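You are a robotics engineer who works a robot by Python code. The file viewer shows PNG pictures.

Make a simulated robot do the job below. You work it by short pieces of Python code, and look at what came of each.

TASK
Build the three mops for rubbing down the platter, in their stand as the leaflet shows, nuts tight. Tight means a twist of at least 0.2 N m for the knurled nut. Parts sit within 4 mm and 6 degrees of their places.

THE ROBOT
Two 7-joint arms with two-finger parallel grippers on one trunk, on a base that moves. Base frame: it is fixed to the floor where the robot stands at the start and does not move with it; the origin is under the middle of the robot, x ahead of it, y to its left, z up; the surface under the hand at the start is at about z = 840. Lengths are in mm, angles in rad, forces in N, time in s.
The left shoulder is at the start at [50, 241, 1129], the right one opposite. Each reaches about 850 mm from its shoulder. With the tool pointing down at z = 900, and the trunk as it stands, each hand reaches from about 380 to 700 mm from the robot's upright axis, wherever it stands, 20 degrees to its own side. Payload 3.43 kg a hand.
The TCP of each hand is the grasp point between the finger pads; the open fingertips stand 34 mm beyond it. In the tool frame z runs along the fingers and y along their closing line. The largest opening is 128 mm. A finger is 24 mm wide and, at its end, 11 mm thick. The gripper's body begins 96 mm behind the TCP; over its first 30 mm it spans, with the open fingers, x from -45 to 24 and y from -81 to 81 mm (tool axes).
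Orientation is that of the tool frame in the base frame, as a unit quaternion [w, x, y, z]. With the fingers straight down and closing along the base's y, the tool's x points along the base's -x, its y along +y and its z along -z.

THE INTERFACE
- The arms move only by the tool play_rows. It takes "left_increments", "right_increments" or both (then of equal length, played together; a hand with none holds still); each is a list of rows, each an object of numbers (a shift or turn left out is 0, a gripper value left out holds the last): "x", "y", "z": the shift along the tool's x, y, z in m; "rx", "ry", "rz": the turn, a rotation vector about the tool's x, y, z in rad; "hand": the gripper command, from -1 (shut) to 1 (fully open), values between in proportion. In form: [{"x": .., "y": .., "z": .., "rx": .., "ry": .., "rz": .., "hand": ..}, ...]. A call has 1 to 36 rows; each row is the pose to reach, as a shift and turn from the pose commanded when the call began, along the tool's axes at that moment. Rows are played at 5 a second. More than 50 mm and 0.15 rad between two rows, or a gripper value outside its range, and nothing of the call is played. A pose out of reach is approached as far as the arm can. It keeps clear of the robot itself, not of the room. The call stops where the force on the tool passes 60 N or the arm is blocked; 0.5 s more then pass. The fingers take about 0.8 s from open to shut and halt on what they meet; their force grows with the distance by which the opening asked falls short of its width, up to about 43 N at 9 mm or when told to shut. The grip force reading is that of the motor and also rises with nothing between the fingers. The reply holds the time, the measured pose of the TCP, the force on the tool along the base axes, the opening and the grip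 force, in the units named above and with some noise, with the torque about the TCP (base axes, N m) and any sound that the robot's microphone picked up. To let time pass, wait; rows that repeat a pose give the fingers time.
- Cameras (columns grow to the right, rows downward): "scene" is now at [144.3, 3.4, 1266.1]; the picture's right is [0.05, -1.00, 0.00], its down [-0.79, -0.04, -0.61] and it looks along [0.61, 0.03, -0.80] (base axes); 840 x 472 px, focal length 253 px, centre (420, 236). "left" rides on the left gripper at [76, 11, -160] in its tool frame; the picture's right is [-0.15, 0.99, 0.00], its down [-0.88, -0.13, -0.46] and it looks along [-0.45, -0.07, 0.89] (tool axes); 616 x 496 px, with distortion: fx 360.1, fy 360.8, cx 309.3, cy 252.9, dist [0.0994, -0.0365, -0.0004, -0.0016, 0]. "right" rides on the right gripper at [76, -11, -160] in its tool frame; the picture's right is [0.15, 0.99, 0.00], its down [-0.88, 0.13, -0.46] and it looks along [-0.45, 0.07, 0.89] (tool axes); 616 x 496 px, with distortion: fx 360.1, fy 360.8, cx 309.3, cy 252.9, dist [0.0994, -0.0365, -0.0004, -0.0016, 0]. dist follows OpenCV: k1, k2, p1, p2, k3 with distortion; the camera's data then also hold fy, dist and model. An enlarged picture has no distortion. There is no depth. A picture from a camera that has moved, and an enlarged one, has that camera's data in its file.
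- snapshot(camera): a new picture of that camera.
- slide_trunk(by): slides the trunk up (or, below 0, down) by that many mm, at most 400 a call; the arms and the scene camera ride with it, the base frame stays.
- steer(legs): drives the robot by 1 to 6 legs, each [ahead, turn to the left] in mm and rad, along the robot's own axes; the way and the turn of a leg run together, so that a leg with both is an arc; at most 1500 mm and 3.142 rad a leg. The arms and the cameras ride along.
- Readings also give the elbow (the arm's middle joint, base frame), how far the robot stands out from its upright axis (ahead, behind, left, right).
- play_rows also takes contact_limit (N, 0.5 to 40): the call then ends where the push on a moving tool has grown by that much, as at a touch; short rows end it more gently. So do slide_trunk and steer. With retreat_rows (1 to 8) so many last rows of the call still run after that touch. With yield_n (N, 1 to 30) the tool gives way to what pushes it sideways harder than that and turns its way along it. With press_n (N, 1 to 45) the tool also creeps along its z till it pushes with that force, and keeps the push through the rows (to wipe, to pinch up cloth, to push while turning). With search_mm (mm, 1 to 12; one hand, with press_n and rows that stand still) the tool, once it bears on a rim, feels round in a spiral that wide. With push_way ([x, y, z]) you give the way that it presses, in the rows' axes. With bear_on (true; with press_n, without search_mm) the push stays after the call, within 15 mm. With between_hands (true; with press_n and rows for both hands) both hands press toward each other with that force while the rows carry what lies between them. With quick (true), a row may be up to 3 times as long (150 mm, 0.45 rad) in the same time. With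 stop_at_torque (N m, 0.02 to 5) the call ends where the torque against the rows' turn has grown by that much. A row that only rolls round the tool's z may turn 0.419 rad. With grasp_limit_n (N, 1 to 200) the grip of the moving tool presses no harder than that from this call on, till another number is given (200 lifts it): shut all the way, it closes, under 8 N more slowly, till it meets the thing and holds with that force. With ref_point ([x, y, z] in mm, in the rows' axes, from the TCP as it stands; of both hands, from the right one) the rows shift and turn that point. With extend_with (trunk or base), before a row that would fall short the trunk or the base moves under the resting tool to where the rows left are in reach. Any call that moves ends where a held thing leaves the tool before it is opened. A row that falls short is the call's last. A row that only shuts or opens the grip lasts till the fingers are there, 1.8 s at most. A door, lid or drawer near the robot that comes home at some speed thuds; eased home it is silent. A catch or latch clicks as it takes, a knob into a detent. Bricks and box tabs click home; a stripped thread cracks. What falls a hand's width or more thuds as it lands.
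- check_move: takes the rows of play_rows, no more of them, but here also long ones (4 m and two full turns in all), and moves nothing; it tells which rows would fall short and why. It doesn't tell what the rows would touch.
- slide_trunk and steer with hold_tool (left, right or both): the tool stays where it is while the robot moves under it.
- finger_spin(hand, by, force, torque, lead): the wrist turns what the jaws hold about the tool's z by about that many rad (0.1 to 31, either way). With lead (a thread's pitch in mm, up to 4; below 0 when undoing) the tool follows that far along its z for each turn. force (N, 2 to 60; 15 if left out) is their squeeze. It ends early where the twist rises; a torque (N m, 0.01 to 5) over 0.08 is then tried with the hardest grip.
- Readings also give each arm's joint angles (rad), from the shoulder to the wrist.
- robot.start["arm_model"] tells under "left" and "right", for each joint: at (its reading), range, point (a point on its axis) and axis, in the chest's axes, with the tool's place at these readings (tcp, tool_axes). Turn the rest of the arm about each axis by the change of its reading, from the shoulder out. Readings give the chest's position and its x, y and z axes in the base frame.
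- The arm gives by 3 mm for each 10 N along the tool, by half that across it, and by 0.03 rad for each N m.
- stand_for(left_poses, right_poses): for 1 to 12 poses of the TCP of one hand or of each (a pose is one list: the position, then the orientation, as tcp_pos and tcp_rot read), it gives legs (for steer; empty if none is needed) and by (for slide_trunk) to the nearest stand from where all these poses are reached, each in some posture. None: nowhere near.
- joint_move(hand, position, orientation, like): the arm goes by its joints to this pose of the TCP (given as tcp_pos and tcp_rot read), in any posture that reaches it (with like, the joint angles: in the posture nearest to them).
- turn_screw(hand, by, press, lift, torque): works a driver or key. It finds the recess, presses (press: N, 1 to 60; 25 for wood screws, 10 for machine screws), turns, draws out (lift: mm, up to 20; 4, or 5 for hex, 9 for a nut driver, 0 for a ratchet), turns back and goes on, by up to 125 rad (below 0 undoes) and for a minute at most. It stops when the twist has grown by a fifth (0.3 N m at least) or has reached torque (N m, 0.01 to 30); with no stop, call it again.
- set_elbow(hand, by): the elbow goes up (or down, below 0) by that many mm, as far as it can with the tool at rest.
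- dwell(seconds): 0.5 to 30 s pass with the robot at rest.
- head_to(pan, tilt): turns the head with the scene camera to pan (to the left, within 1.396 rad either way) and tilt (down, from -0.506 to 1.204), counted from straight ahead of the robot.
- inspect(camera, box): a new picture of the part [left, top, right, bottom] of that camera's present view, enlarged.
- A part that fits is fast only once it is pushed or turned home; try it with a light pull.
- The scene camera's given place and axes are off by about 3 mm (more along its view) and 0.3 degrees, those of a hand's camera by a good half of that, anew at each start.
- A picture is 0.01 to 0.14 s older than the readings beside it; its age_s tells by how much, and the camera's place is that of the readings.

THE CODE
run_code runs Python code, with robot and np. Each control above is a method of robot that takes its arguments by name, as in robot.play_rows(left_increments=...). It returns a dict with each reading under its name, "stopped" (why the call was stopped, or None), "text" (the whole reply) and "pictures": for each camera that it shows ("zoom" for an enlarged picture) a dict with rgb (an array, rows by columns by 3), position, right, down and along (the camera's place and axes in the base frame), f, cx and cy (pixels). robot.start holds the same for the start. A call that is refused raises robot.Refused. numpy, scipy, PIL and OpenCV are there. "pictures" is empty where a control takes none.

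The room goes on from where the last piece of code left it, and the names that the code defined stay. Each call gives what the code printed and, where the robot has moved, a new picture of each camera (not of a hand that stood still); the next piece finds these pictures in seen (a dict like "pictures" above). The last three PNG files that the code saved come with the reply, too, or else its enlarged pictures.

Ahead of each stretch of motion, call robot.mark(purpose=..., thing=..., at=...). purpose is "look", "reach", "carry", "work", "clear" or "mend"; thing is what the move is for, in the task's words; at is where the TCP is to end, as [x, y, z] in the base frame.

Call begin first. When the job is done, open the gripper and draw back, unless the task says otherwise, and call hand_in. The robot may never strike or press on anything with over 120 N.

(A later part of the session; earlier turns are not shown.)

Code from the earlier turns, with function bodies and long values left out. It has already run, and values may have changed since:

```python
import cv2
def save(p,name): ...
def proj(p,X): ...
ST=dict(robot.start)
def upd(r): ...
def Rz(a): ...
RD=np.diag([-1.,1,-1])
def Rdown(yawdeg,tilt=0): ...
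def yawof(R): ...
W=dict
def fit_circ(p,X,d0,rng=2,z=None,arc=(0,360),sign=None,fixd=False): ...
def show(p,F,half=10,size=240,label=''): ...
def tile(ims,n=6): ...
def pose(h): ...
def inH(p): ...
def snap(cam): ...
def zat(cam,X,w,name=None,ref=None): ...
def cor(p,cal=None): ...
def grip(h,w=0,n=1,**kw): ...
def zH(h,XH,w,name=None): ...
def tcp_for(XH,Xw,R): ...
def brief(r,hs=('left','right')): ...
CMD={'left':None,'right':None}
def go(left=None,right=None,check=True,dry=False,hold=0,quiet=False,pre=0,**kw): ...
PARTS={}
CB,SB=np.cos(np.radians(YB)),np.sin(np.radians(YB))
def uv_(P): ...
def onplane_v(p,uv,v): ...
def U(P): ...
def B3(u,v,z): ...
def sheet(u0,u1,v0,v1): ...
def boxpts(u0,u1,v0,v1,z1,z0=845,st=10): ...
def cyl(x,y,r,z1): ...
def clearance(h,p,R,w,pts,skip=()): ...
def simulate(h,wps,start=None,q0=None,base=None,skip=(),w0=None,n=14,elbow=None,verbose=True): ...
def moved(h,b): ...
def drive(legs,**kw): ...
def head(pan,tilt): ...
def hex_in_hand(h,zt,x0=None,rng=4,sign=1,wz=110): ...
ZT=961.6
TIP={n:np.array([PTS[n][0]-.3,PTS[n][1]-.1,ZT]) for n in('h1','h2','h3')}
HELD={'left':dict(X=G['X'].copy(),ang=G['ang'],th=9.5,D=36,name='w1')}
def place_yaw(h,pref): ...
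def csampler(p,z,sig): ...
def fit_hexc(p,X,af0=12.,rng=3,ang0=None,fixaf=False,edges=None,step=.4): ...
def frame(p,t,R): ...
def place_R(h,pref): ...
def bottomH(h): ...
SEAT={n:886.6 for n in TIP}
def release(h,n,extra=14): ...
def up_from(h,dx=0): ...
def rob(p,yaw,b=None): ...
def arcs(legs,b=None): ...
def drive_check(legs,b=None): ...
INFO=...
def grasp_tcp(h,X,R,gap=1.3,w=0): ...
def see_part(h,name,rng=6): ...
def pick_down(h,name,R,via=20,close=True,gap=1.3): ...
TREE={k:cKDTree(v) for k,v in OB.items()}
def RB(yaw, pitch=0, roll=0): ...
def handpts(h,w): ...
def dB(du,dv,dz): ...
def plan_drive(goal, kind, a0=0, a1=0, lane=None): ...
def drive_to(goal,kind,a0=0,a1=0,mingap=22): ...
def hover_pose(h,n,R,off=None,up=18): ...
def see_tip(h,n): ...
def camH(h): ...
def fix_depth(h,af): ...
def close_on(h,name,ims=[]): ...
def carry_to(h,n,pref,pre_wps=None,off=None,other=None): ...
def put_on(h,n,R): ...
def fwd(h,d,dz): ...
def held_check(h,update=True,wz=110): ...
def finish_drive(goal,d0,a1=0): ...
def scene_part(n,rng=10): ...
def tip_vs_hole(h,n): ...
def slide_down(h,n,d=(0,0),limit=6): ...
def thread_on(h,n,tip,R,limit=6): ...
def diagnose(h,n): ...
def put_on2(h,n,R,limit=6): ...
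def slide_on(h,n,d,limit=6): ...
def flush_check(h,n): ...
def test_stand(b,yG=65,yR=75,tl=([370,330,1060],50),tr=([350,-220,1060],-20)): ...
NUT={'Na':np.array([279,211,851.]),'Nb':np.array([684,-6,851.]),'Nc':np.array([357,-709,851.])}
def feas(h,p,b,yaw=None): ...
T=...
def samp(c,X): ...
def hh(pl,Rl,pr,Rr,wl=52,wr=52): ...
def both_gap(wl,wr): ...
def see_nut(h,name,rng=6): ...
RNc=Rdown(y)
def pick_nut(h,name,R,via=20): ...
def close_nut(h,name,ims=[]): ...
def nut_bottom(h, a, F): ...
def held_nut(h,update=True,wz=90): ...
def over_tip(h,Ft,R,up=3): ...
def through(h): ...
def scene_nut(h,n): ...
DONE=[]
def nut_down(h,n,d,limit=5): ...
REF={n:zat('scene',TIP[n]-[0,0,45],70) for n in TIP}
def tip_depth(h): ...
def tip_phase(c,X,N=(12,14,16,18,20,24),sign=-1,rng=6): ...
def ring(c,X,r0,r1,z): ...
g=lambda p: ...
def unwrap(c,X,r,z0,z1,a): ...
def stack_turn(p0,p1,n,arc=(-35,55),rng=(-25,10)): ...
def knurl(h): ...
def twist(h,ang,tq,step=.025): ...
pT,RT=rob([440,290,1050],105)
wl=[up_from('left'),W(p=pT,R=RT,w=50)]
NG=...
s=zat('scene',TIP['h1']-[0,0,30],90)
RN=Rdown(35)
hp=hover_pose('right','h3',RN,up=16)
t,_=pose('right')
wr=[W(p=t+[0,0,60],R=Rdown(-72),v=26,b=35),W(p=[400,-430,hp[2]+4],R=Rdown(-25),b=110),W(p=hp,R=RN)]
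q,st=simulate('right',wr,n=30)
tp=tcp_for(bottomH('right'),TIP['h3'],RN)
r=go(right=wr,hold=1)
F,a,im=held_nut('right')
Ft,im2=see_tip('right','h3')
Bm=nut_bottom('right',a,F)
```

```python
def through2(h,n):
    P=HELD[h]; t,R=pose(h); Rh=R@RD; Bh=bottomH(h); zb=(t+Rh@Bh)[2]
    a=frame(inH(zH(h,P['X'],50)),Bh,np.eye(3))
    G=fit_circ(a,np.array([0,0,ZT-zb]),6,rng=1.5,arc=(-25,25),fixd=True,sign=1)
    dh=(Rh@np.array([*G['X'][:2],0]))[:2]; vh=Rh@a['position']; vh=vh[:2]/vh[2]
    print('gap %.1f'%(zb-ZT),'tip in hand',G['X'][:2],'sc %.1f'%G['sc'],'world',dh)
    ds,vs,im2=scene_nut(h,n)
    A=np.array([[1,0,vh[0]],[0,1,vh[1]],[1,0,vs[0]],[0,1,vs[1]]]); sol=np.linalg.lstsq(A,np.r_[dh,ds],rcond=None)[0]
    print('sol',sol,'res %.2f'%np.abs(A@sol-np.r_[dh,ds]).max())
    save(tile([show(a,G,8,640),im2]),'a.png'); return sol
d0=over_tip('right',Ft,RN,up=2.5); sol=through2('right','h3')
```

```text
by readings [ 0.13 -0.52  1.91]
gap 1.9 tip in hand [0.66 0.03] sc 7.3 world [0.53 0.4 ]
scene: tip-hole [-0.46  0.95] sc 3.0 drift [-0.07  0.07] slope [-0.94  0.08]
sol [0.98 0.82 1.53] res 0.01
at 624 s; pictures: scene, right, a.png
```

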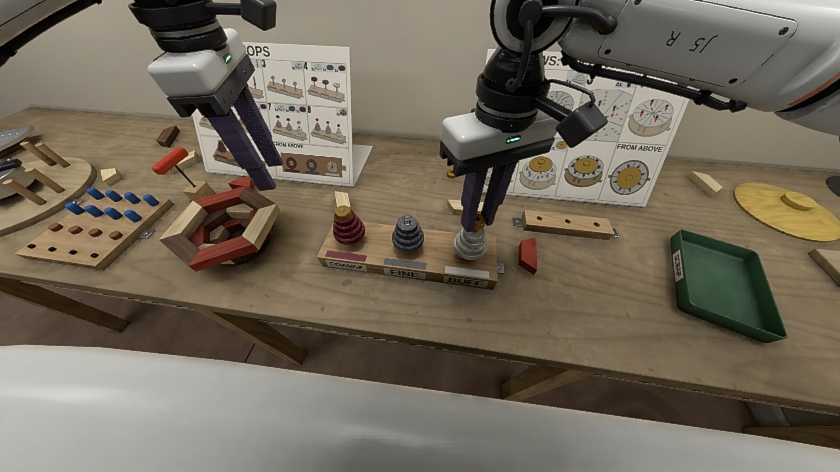

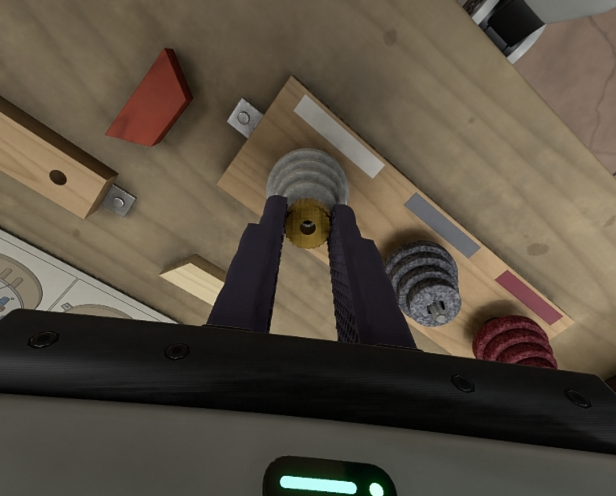

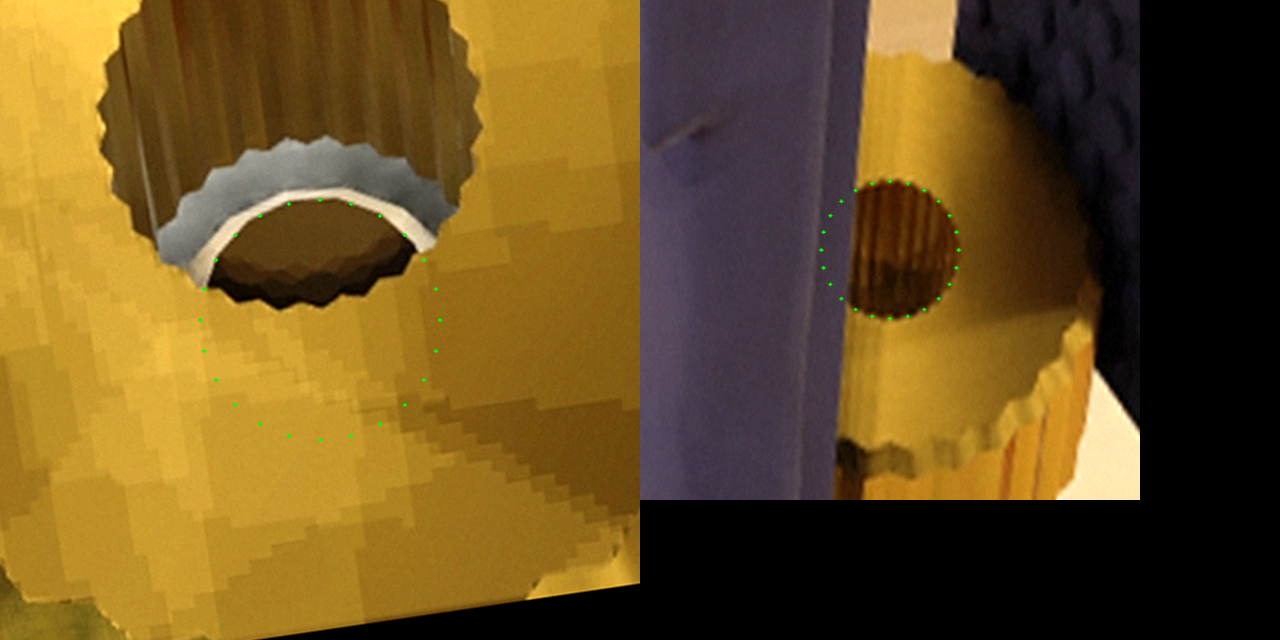

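```python
def room(h):
    q7=ST[h+'_joint angles'][6]; s=1 if h=='right' else -1
    return 2.9-s*q7, 2.9+s*q7   # clockwise, back
def rolls(ang,step=.41):
    a=abs(ang); n=int(np.ceil((a-.4)/step)); v=[.2]+list(.2+(a-.4)*np.arange(1,n+1)/n)+[a]
    return [float(np.sign(ang)*x) for x in v]
def tipd(h):
    P=HELD[h]; a=frame(inH(zH(h,P['X'],60)),P['X'],np.eye(3))
    F=fit_circ(a,np.zeros(3),8.8,rng=2.5,fixd=True); v=a['position']-F['X']; v=v[:2]/v[2]
    G=max((fit_circ(a,F['X']+[*(-v*d),0],6,rng=.5,fixd=True,sign=-1) for d in (-3,-2,-1,0,1,2)),key=lambda G:G['sc']); o=G['X']-F['X']; dz=-(o[:2]@v)/(v@v)
    print('   hole',F['X'][:2].round(2),'sc %.1f'%F['sc'],'tip above the nut top %.2f'%dz,'sc %.1f'%G['sc']); return dz,show(a,G,8,300)
def first_stroke(h):
    ang=room(h)[0]-.1; rows=[dict(rz=v) for v in rolls(ang)]; tx=robot.check_move(**{h+'_increments':rows})['text']
    if 'short' in tx: print(tx); return None
    r=upd(robot.play_rows(**{h+'_increments':rows},press_n=4,stop_at_torque=0.15)); CMD[h]=None; brief(r,[h]); print('stroke %.2f'%ang); return r
r=nut_down('right','h3',sol[:2]); t,R=pose('right'); b=t+(R@RD)@bottomH('right'); ims=[]
if ZT-b[2]>4:
    dz,im=tipd('right'); ims.append(im)
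    robot.mark(purpose='work',thing='knurled nut on the BUFF mandrel',at=(t-[0,0,5]).round().tolist())
    r=first_stroke('right'); dz,im=tipd('right'); ims.append(im); save(tile(ims),'a.png')
```

```text
right [407.4 -80.  988.9] yaw 35.10 z [-0.001, 0.0003] w 25.0 gf 28.5 F [-0.1, -0.1, 0.7] T [-0.04, -0.02, 0.0] q [1.756, 0.372, -1.513, 1.721, -1.379, 1.667, -2.276] elb [358.6, -376.5, 1193.0]
t 625.6 base [-13.7, -78.8, 0.117] chest z 1135.3 stopped stopped in row 6 (right hand): the force on the tool changed by as much as was asked; the commanded pose now lies on the row's line, as far along as the tool got ["stopped in row 6 (right hand): the force on the tool changed by as much as was asked; the commanded pose now lies on the row's line, as far along as the tool got"]
nut bottom z 953.0, below tip 8.6
   hole [-0.02  0.03] sc 5.9 tip above the nut top -3.09 sc 6.7
right [408.3 -79.3 987.9] yaw 103.87 z [0.0014, 0.0026] w 25.0 gf 28.2 F [-0.3, 0.3, 5.9] T [-0.05, 0.05, 0.0] q [2.025, 0.347, -1.836, 1.728, -1.164, 1.412, 2.731] elb [342.6, -368.8, 1259.4]
t 629.1 base [-13.7, -78.8, 0.117] chest z 1135.4 stopped None []
stroke 5.08
   hole [0.04 0.04] sc 5.9 tip above the nut top -2.38 sc 7.2
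at 629 s; pictures: scene, right, a.png
```

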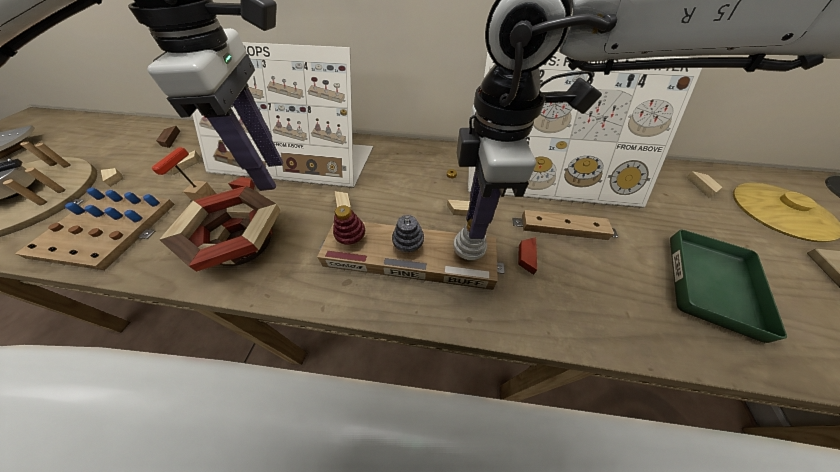

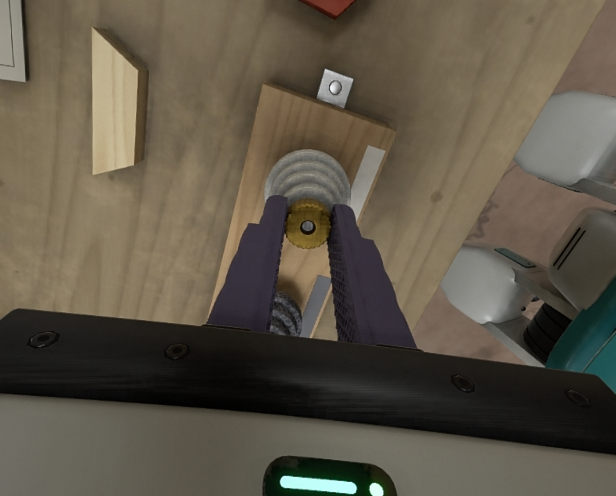

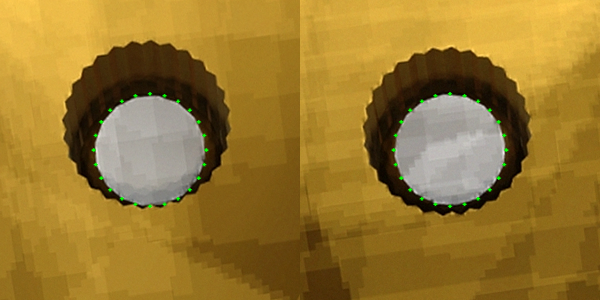

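```python
def regrip(h,zn,back=None,gl=16):
    grip(h,38); CMD[h]=None; t,R=pose(h); dz=float(np.clip(t[2]-zn,-2,2))/1000
    if abs(dz)<.0004: dz=0.
    ang=room(h)[1]-.16 if back is None else back
    rows=[dict(rz=-.12,z=dz)]+[dict(rz=-.12+v,z=dz) for v in rolls(-(ang-.12))]
    tx=robot.check_move(**{h+'_increments':rows})['text']
    if 'short' in tx: print(tx); return None
    r=upd(robot.play_rows(**{h+'_increments':rows}))
    if r['stopped']: brief(r,[h]); return None
    r=grip(h,0,grasp_limit_n=gl); CMD[h]=None
    print('regrip: open z %.1f nominal %.1f now'%(t[2],zn),pose(h)[0],'w',ST[h+'_gripper_width'],'F',ST[h+'_ft_force'],'q7',ST[h+'_joint angles'][6]); return r
def stroke(h,ang,tq=.14):
    L=ang*1.25/(2*np.pi)/1000
    rows=[dict(rz=.12,z=L/2)]+[dict(rz=.12+v,z=L/2) for v in rolls(ang-.24)]+[dict(rz=ang,z=L)]
    tx=robot.check_move(**{h+'_increments':rows})['text']
    if 'short' in tx: print(tx); return None
    r=upd(robot.play_rows(**{h+'_increments':rows},stop_at_torque=tq)); CMD[h]=None
    print('stroke %.2f'%ang,pose(h)[0],'F',ST[h+'_ft_force'],'T',ST[h+'_wrist_torque'],'q7',ST[h+'_joint angles'][6],r['stopped']); return r
zn=988.1; ims=[]
for k in range(2):
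    r=regrip('right',zn)
    if r is None: break
    ang=room('right')[0]-.18; r=stroke('right',ang); zn-=ang*.199
    dz,im=tipd('right'); ims.append(im)
    if r is None or r['stopped'] or max(np.abs(ST['right_ft_force']))>8: break
save(tile(ims),'a.png')
```

```text
regrip: open z 987.9 nominal 988.1 now [406.1 -78.5 987. ] w 26.1 F [0.6, 0.1, -0.1] q7 -2.658
stroke 5.38 [408.8 -78.9 985. ] F [0.3, 0.5, 0.5] T [0.0, 0.01, 0.02] q7 2.639 None
   hole [0.83 0.16] sc 5.9 tip above the nut top -1.36 sc 7.3
regrip: open z 985.0 nominal 987.0 now [408.1 -78.7 986.8] w 26.1 F [0.8, 0.3, 0.4] q7 -2.663
stroke 5.38 [408.  -78.5 985.7] F [0.5, -0.8, -0.2] T [-0.01, 0.0, 0.01] q7 2.646 None
   hole [0.41 0.08] sc 6.1 tip above the nut top -0.33 sc 7.3
at 649 s; pictures: scene, right, a.png
```

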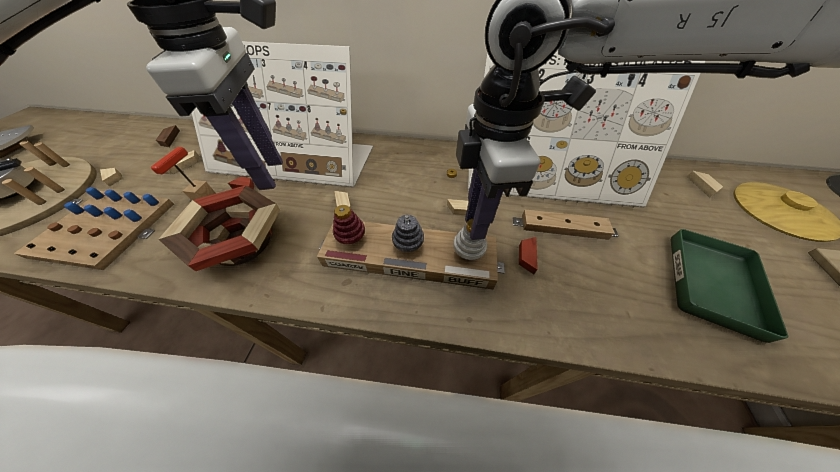

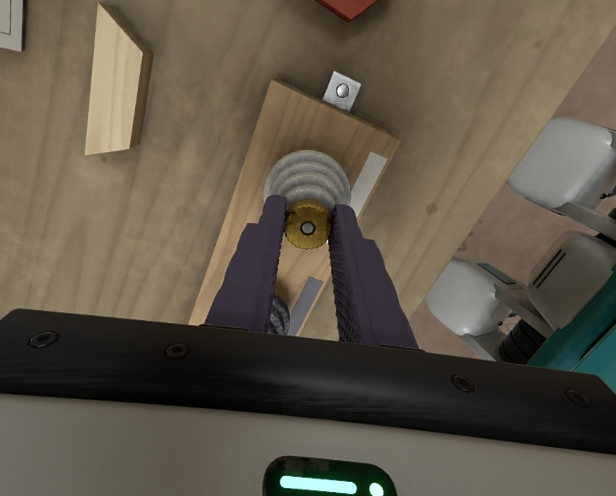

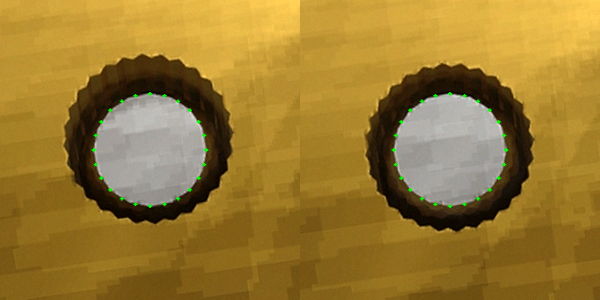

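```python
r=regrip('right',zn); ang=room('right')[0]-.15; r=stroke('right',ang); zn-=ang*.199
dz,im=tipd('right'); ims=[im]
def last_stroke(h,fast,tq=.2):
    ang=room(h)[0]-.06; L=min(fast+1,ang)*.199/1000
    v=[.12]+[.12+x for x in rolls(fast-.12)[:-1]]; n=int(np.ceil((ang-v[-1])/.11)); n=min(n,36-len(v)); w=list(np.linspace(v[-1],min(ang,v[-1]+n*.11),n+1)[1:])
    rows=[dict(rz=float(x),z=L/2) for x in v]+[dict(rz=float(x),z=L) for x in w]
    tx=robot.check_move(**{h+'_increments':rows})['text']
    if 'short' in tx: print(tx); return None
    q0=ST[h+'_joint angles'][6]
    r=upd(robot.play_rows(**{h+'_increments':rows},stop_at_torque=tq)); CMD[h]=None; brief(r,[h]); print('turned %.2f'%abs(ST[h+'_joint angles'][6]-q0)); return r
if not r['stopped'] and dz<1.0:
    r=regrip('right',zn,gl=45)
    if r is not None:
        r=last_stroke('right',max(.6,(1.5-dz)/.199-1.2)); dz,im=tipd('right'); ims.append(im); knurl('right')
save(tile(ims),'a.png')
```

```text
regrip: open z 985.7 nominal 986.0 now [407.9 -79.  985.5] w 25.7 F [0.7, 0.3, -0.3] q7 -2.665
stroke 5.41 [407.3 -78.6 984.6] F [-0.4, -0.9, 0.0] T [-0.03, -0.01, 0.03] q7 2.677 None
   hole [0.03 0.03] sc 6.4 tip above the nut top 0.83 sc 7.0
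regrip: open z 984.7 nominal 984.9 now [407.  -78.6 984.3] w 25.6 F [-0.8, 0.6, -1.5] q7 -2.669
right [407.8 -77.7 983.6] yaw -145.49 z [-0.0005, 0.0015] w 25.6 gf 42.5 F [-0.9, 1.3, -0.6] T [-0.03, -0.05, 0.09] q [1.805, 0.375, -1.599, 1.73, -1.347, 1.59, 0.866] elb [352.9, -373.2, 1206.5]
t 671.3 base [-13.7, -78.8, 0.117] chest z 1139.9 stopped stopped in row 22 (right hand): the torque grew by the amount asked; the commanded pose is now the measured one ['stopped in row 22 (right hand): the torque grew by the amount asked; the commanded pose is now the measured one']
turned 3.54
   hole [0.19 0.04] sc 5.8 tip above the nut top 1.46 sc 6.0
knurl n 28 phase -6.2 tip {16: (10.6, -4.3)} hand yaw -145.5
at 671 s; pictures: scene, right, a.png
```

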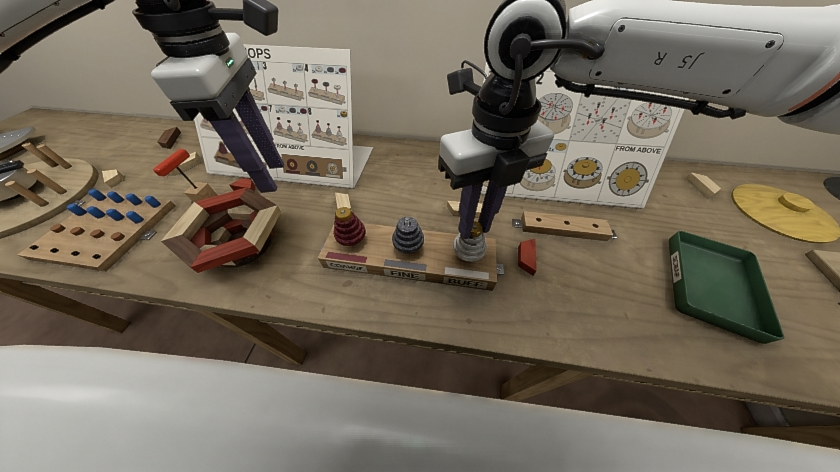

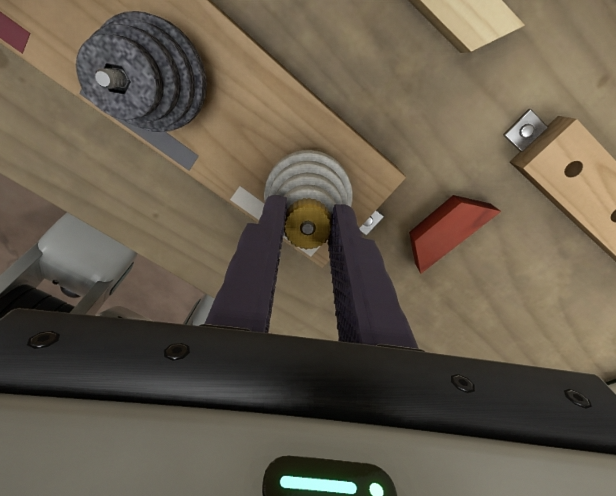

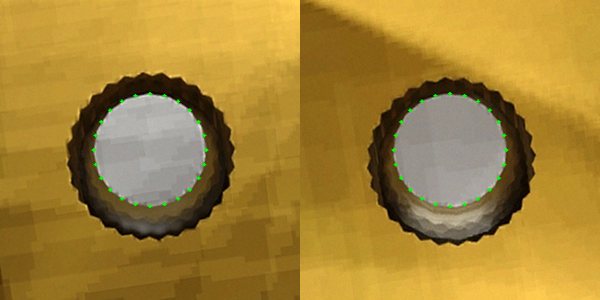

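```python
r=twist('right',1.4,.33,step=.04); knurl('right'); dz,im=tipd('right')
```

```text
right [408.4 -78.6 983.8] yaw 134.86 z [-0.0004, 0.0019] w 24.9 gf 43.1 F [0.4, 2.0, -0.5] T [0.01, 0.04, 0.32] q [1.895, 0.368, -1.703, 1.73, -1.274, 1.511, 2.234] elb [353.9, -377.0, 1233.6]
t 678.9 base [-13.7, -78.8, 0.117] chest z 1138.8 stopped None []
turned -79.7
knurl n 28 phase -2.1 tip {16: (16.4, -10.7)} hand yaw 134.8
   hole [0.29 0.06] sc 6.0 tip above the nut top 1.71 sc 6.1
at 679 s; pictures: scene, right, 1905_zoom.png, 1907_zoom.png
```

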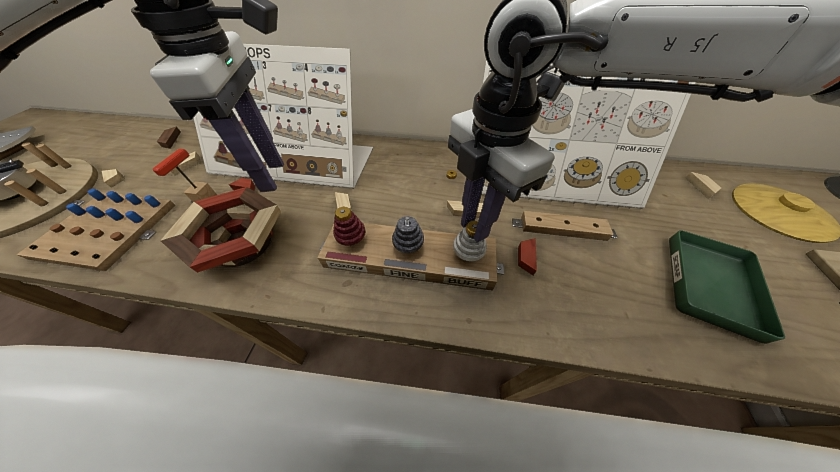

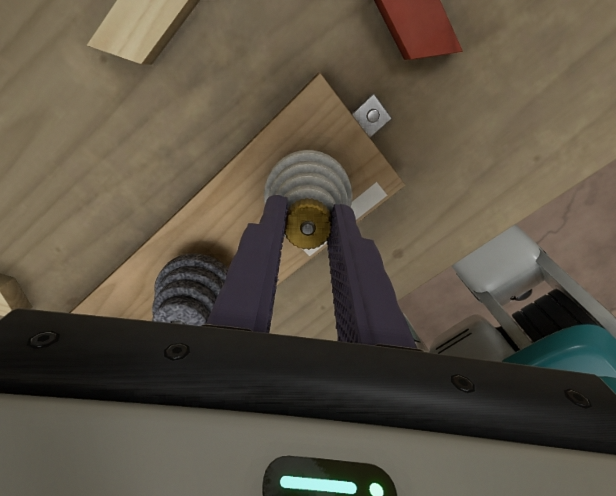

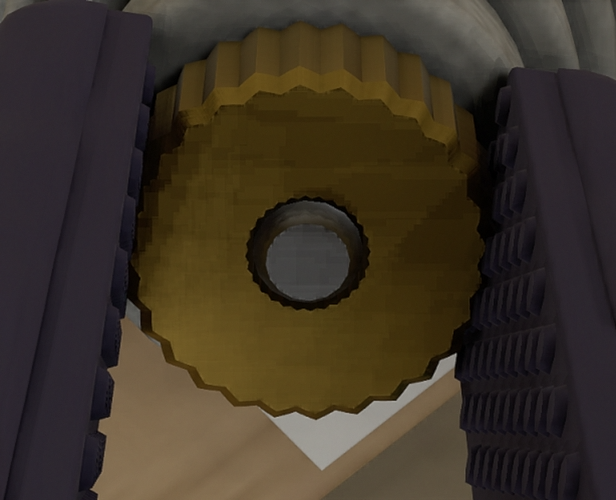

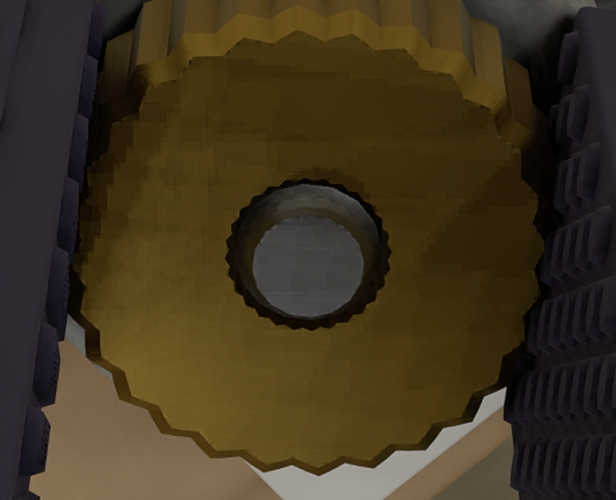

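```python
r=twist('right',.54,.11,step=.045); knurl('right'); dz,im=tipd('right')
```

```text
right [408.  -78.2 984.1] yaw 103.82 z [-0.0013, -0.0012] w 25.9 gf 43.8 F [2.0, -1.8, 0.8] T [-0.09, -0.03, 0.28] q [1.932, 0.36, -1.745, 1.728, -1.243, 1.482, 2.765] elb [349.8, -372.9, 1241.0]
t 683.6 base [-13.7, -78.7, 0.117] chest z 1138.9 stopped None []
turned -31.1
knurl n 28 phase 5.4 tip {16: (10.2, -11.2)} hand yaw 103.8
   hole [-0.02  0.09] sc 6.1 tip above the nut top 1.70 sc 6.4
at 684 s; pictures: scene, right, 1915_zoom.png, 1917_zoom.png
```

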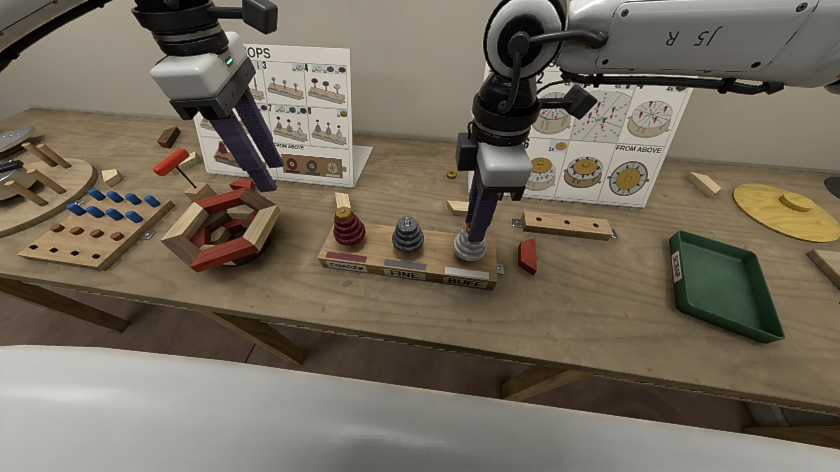

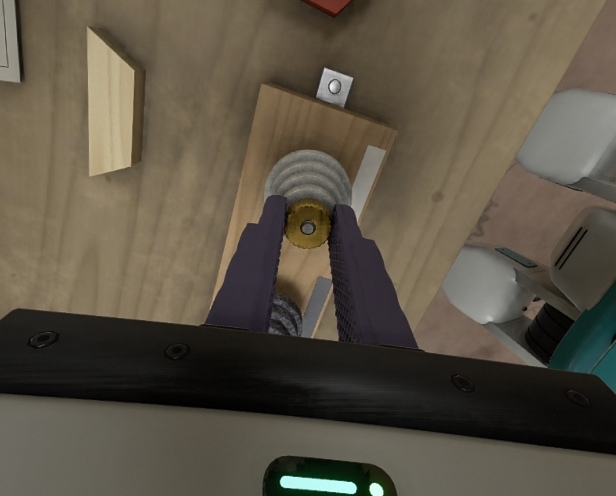

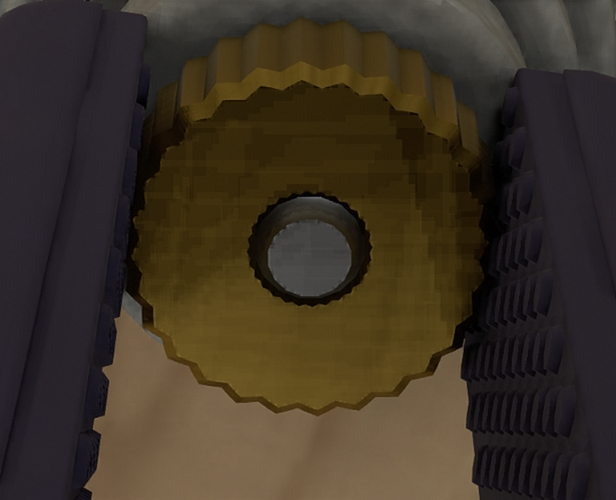

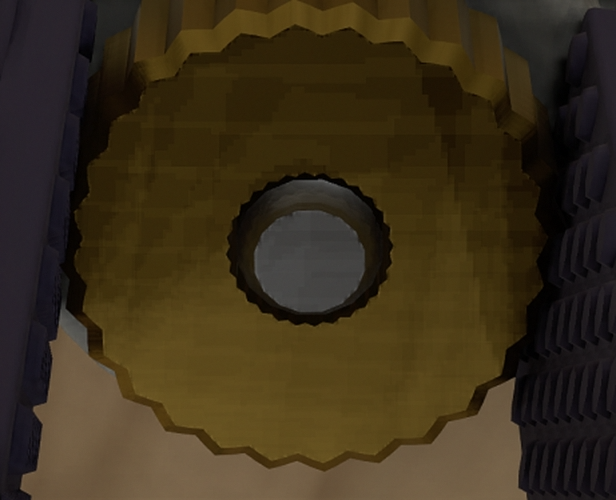

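```python
r=regrip('right',983.7,back=4.2,gl=200); knurl('right')
r=twist('right',.8,.40,step=.04); knurl('right'); dz,im=tipd('right')
```

```text
regrip: open z 984.0 nominal 983.7 now [408.1 -78.  982.7] w 24.9 F [0.5, -0.7, 0.4] q7 -1.375
knurl n 28 phase 4.7 tip {16: (10.7, 2.3)} hand yaw -15.9
right [407.  -78.3 983.7] yaw -30.30 z [0.0025, 0.0014] w 24.9 gf 43.6 F [0.7, 0.4, 0.6] T [0.06, -0.06, 0.28] q [1.696, 0.372, -1.473, 1.735, -1.433, 1.689, -1.122] elb [365.0, -375.6, 1178.2]
t 691.4 base [-13.7, -78.8, 0.117] chest z 1141.4 stopped stopped in row 8 (right hand): the torque grew by the amount asked; the commanded pose is now the measured one ['stopped in row 8 (right hand): the torque grew by the amount asked; the commanded pose is now the measured one']
turned -14.4
knurl n 28 phase 3.1 tip {16: (11.1, -8.3)} hand yaw -30.3
   hole [-0.28  0.09] sc 6.2 tip above the nut top 1.63 sc 6.8
at 691 s; pictures: scene, right, 1927_zoom.png, 1934_zoom.png, 1936_zoom.png
```

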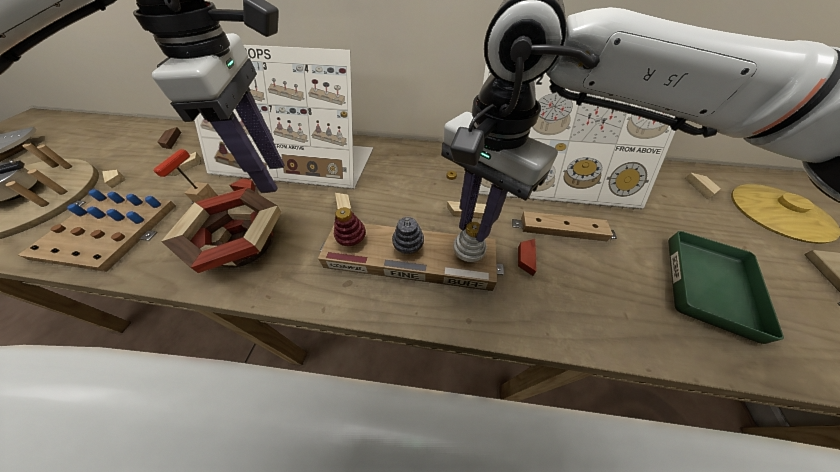

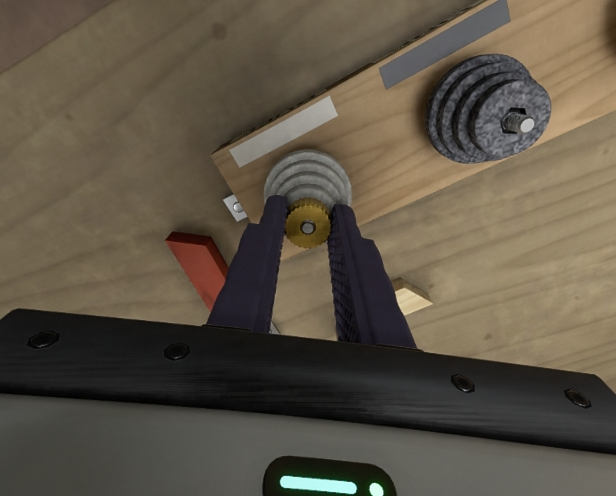

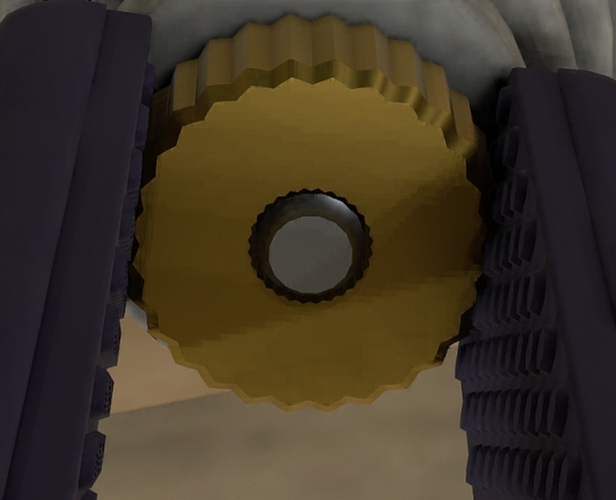

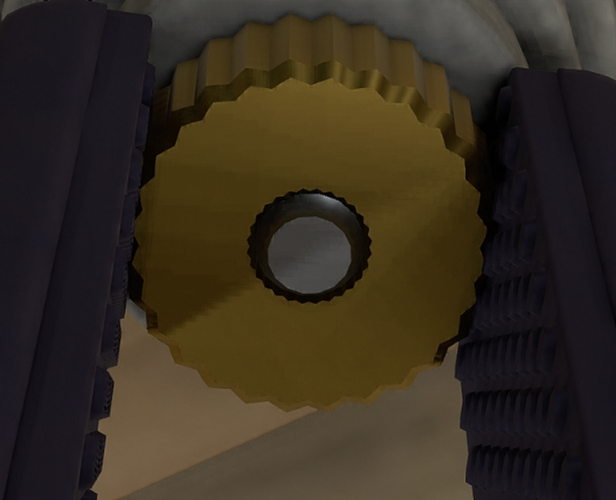

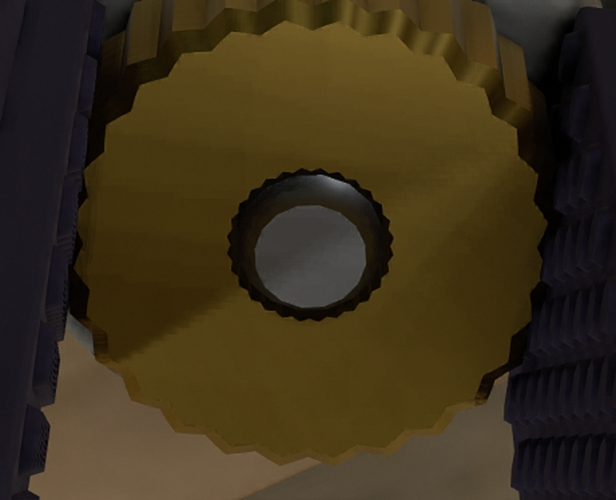

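```python
print(r['text'].split('head pan')[1])
r=twist('right',.6,.22,step=.04); knurl('right'); dz,im=tipd('right'); print(r['text'].split('head pan')[1])
```

```text
, tilt: [0.119, 0.901]
stopped in row 8 (right hand): the torque grew by the amount asked; the commanded pose is now the measured one
right [407.  -78.3 983.9] yaw -64.71 z [0.0002, -0.0006] w 25.7 gf 42.9 F [-0.6, 1.2, -0.7] T [0.09, 0.11, 0.29] q [1.714, 0.372, -1.492, 1.733, -1.419, 1.676, -0.525] elb [363.1, -374.9, 1185.4]
t 695.9 base [-13.7, -78.8, 0.117] chest z 1141.4 stopped None []
turned -34.4
knurl n 28 phase -6.2 tip {16: (10.7, -10.1)} hand yaw -64.7
   hole [-0.22  0.1 ] sc 8.6 tip above the nut top 1.67 sc 9.4
, tilt: [0.119, 0.901]
at 696 s; pictures: scene, right, 1944_zoom.png, 1946_zoom.png
```

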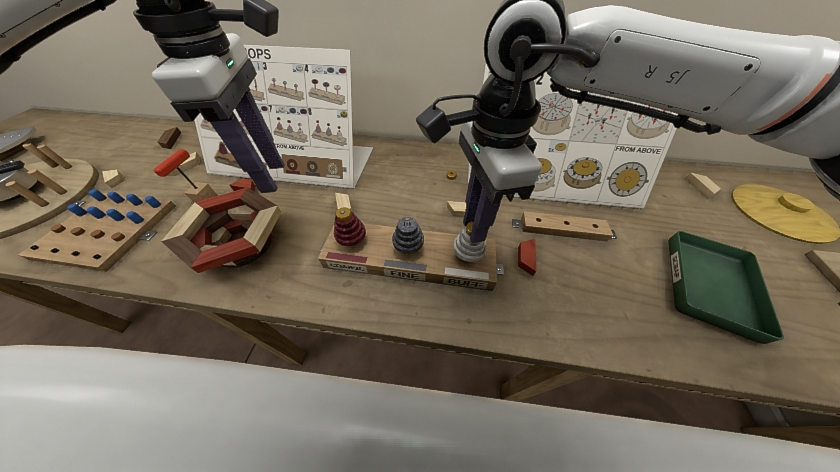

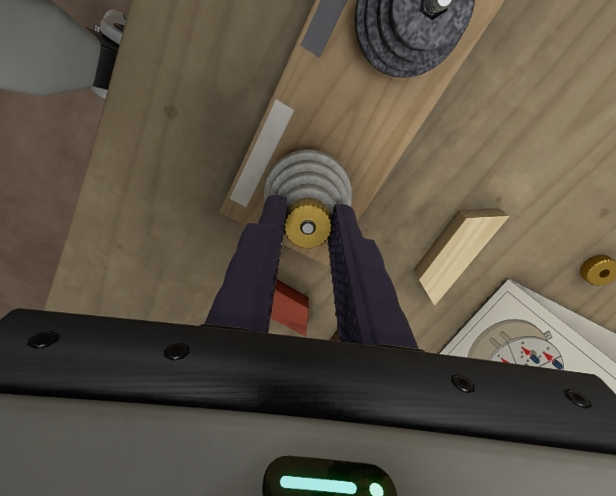

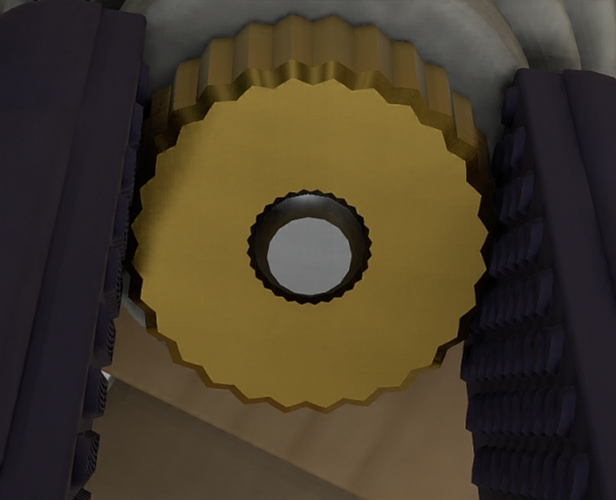

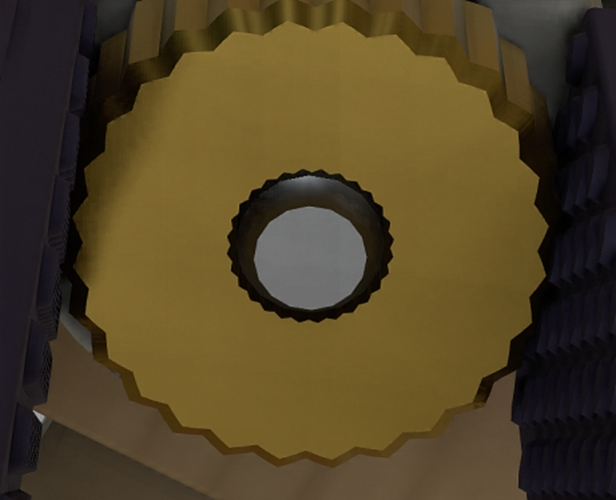

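```python
now3=zat('scene',TIP['h3']-[0,0,45],70)
print(stack_turn(REF['h3'],now3,'h3',arc=(-55,10),rng=(-110,10)))
g2=lambda p:np.clip((p['rgb'].astype(float)-60)*1.7,0,255).astype(np.uint8)
save(np.vstack([g2(REF['h3']),g2(now3)]),'a.png')
now1=zat('scene',TIP['h1']-[0,0,45],70); print(stack_turn(REF['h1'],now1,'h1',arc=(-50,40),rng=(-80,20)))
```

```text
[(-37.8, 0.63), (-44.2, 0.72), (-57.5, 0.75), (-70.8, 0.47)]
[(-8.0, 0.96), (-12.2, 0.92), (-19.8, 0.85), (-30.8, 0.62)]
at 696 s; pictures: a.png
```

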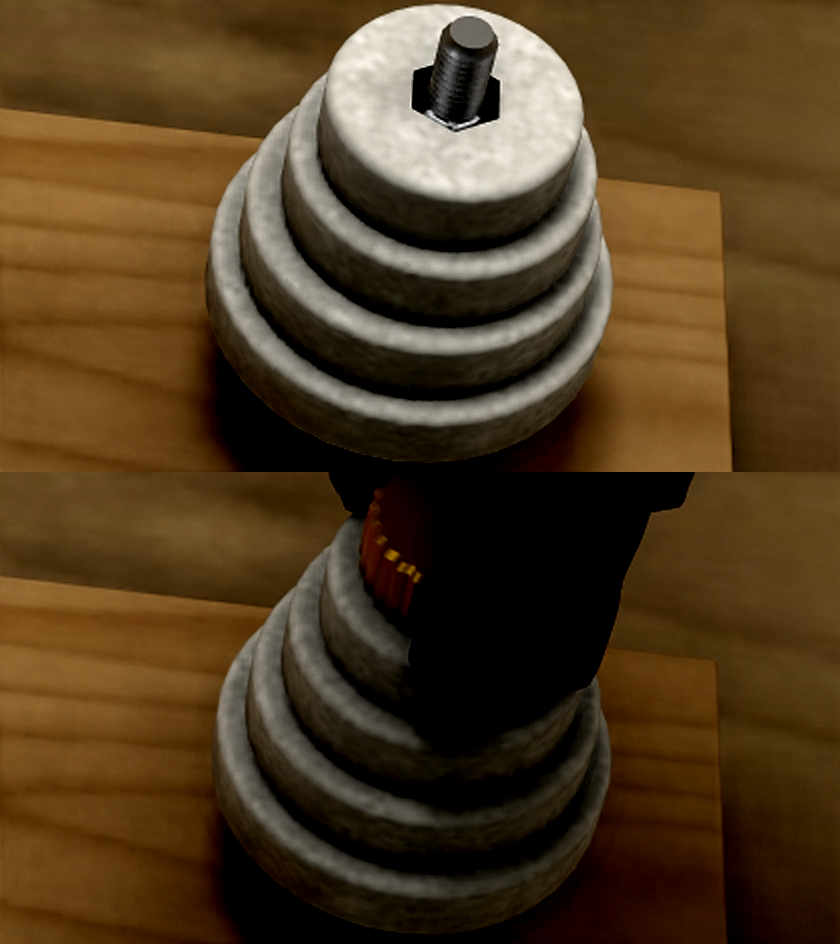

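```python
r=upd(robot.play_rows(right_increments=[dict(rz=-v) for v in (.05,.12,.19,.24,.27)])); CMD['right']=None; brief(r,['right'])
knurl('right'); dz,im=tipd('right')
```

```text
right [406.9 -78.4 983.8] yaw -49.51 z [-0.0002, -0.0007] w 25.7 gf 43.0 F [0.1, -0.2, 0.9] T [0.0, 0.02, 0.01] q [1.702, 0.372, -1.478, 1.733, -1.428, 1.688, -0.787] elb [362.4, -372.3, 1182.4]
t 698.1 base [-13.7, -78.8, 0.117] chest z 1141.4 stopped None []
knurl n 28 phase -3.0 tip {16: (10.7, 6.2)} hand yaw -49.5
   hole [-0.2  0.1] sc 7.7 tip above the nut top 1.70 sc 8.4
at 698 s; pictures: scene, right, 1956_zoom.png, 1958_zoom.png
```

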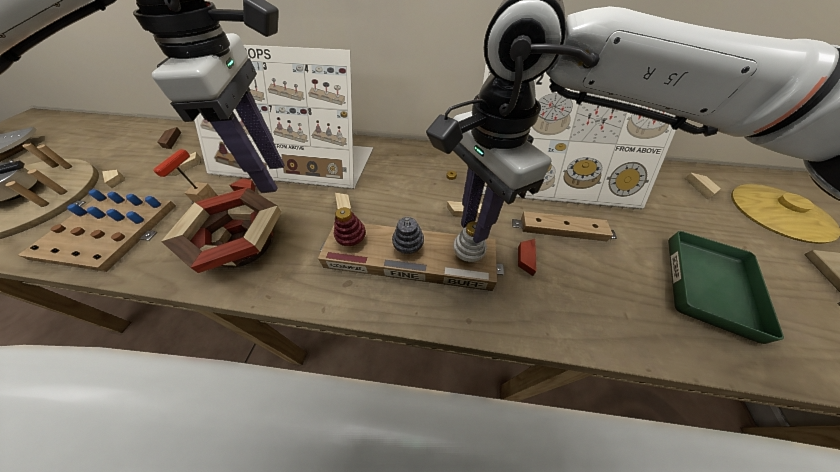

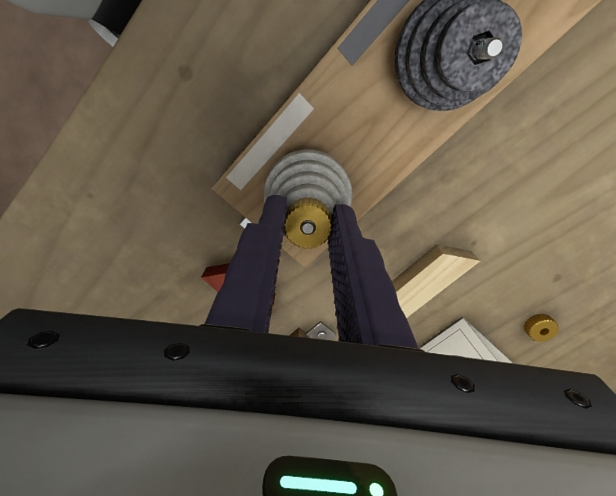

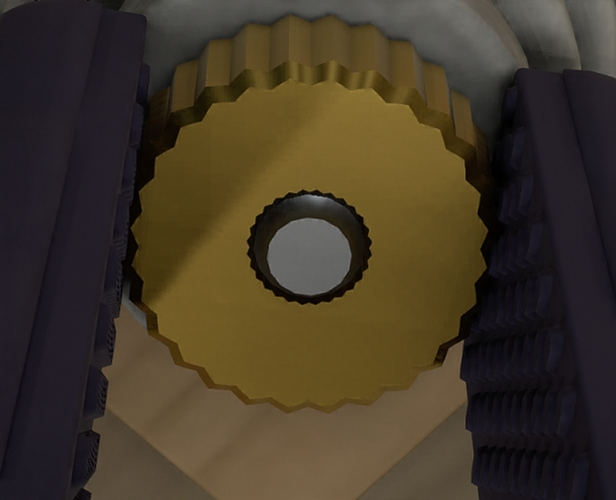

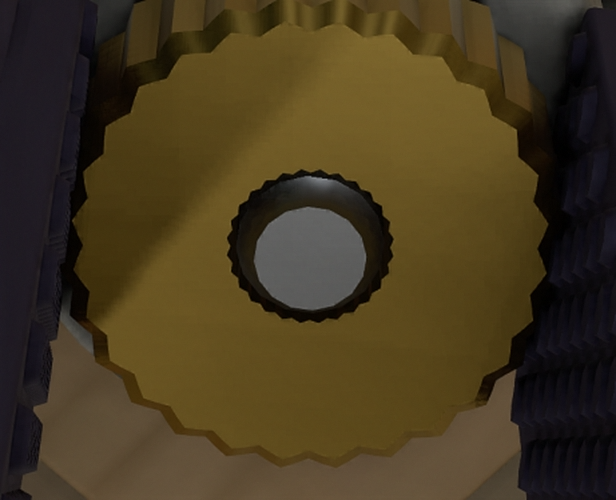

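```python
c=cor(zat('scene',NUT['Nb'],45)); F=fit_circ(c,NUT['Nb'],8.8,rng=8,sign=1); print(F,uv_(F['X']))
c2=cor(zat('right',F['X'],70)); F2=fit_circ(c2,F['X'],8.8,rng=8,sign=1); print(F2)
if F['sc']>3: PARTS['Nb']=F
s=zat('scene',F['X']+[0,-30,40],200); save(tile([show(c,F,24,400),show(c2,F2,24,400),s['rgb']]),'a.png')
x,y,a=ST['robot x, y, heading']
for hd in (-.22,-.3):
    b=(x,y,hd,1138); st=moved('left',b); print('heading',hd,'left at',st[0],yawof(st[1]))
    for yw in (95,80,110):
        R=Rdown(yw); g=grasp_tcp('left',PARTS['Nb']['X'],R,NG); hv=g+Rz(np.radians(yw))@np.array([-3,0,52])
        simulate('left',[W(p=hv+[-45,25,70],R=R,b=60),W(p=hv),W(p=g)],start=st,base=b,n=16)
    q,e,m=feas('left',T['h2'],b,180); print('h2',q,e,m)
```

```text
{'X': array([684.87,  -5.87, 851.  ]), 'd': np.float64(8.712591803979617), 'sc': np.float64(4.062614789178757)} [682.19 -60.77]
{'X': array([680.97,  -7.58, 851.  ]), 'd': np.float64(8.743288504266047), 'sc': np.float64(5.099819684827349)}
heading -0.22 left at [ 477.14  107.9  1051.5 ] 92.48286908381145
left ikerr 5.7 margin 0.10 q [ 1.53  0.03 -1.58  0.13 -1.56  1.52 -1.17] elb [ 388.   69. 1125.] {'leafR': (14, 'hand', [686.0, -8.0, 876.0])}
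left ikerr 5.4 margin 0.10 q [ 1.53  0.03 -1.58  0.13 -1.57  1.52 -1.43] elb [ 388.   68. 1125.] {'leafR': (4, 'hand', [682.0, -8.0, 919.0])}
left ikerr 5.9 margin 0.10 q [ 1.53  0.03 -1.59  0.13 -1.56  1.51 -0.91] elb [ 388.   69. 1125.] {'leafR': (0, 'hand', [687.0, -7.0, 876.0])}
h2 [ 1.94  0.9  -1.74  2.1  -1.32  1.56  1.39] 0.03762821913439222 0.4174002198169169
heading -0.3 left at [ 490.49   68.08 1051.5 ] 87.89920672276486
left ikerr 0.0 margin 0.13 q [ 1.53  0.32 -1.58  0.53 -1.57  1.53 -0.97] elb [ 415.  122. 1125.] {'leafR': (14, 'hand', [686.0, -8.0, 876.0])}
left ikerr 0.0 margin 0.13 q [ 1.53  0.32 -1.58  0.53 -1.58  1.53 -1.23] elb [ 415.  123. 1125.] {'leafR': (1, 'hand', [683.0, -9.0, 916.0])}
left ikerr 0.0 margin 0.13 q [ 1.53  0.31 -1.59  0.52 -1.56  1.52 -0.71] elb [ 415.  121. 1126.] {'leafR': (0, 'hand', [687.0, -7.0, 876.0])}
h2 [ 1.93  1.03 -1.71  2.17 -1.33  1.6   1.43] 0.038627362902093475 0.3433833721186561
at 698 s; pictures: none, as the robot has not moved
```

```python
def parts_gap(h,p,R,w=50):
    Hp=handpts(h,w); X=p+Hp[:,:3]@(R@RD).T; d=TREE['leafR'].query(X)[0]-Hp[:,3]
    grp={'body':slice(0,1050),'fingers':slice(1050,1162),'wrist':slice(1162,1168),'cam':slice(1168,None)}
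    return {k:round(float(d[s].min())) for k,s in grp.items()}
for yw,pit,rol in ((95,0,0),(95,6,0),(95,10,0),(95,-6,0),(90,8,0),(100,8,0)):
    R=RB(yw,pit,rol); g=grasp_tcp('left',PARTS['Nb']['X'],R,2,50); print(yw,pit,rol,'tool z',R[:,2],g,parts_gap('left',g,R))
p=snap('scene'); c=cor(p); z=zat('scene',np.array([700,-30,950.]),220); cz_=cor(z); im=z['rgb'].copy()
D=TREE['leafR'].data; v=-D[:,0]*SB+D[:,1]*CB; E=D[v>v.max()-1]
for u_,v_ in proj(cz_,E): cv2.circle(im,(int(u_),int(v_)),2,(0,255,0),-1)
z2=zat('right',np.array([670,-50,880.]),260); im2=z2['rgb'].copy()
for u_,v_ in proj(cor(z2),E): cv2.circle(im2,(int(u_),int(v_)),2,(0,255,0),-1)
save(tile([im,im2]),'d.png')
```

```text
95 0 0 tool z [ 0.  0. -1.] [686.38  -7.78 875.7 ] {'body': 19, 'fingers': 31, 'wrist': 14, 'cam': 20}
95 6 0 tool z [-0.01  0.1  -0.99] [686.65 -10.89 876.56] {'body': 3, 'fingers': 23, 'wrist': 1, 'cam': 16}
95 10 0 tool z [-0.02  0.17 -0.98] [686.83 -13.   876.91] {'body': 3, 'fingers': 18, 'wrist': -5, 'cam': 12}
95 -6 0 tool z [ 0.01 -0.1  -0.99] [686.1   -4.65 876.98] {'body': 33, 'fingers': 34, 'wrist': 31, 'cam': 25}
90 8 0 tool z [ 0.    0.14 -0.99] [686.2  -12.08 876.76] {'body': 1, 'fingers': 19, 'wrist': 0, 'cam': 23}
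100 8 0 tool z [-0.02  0.14 -0.99] [687.26 -11.75 876.76] {'body': 1, 'fingers': 18, 'wrist': -4, 'cam': 5}
at 698 s; pictures: d.png
```

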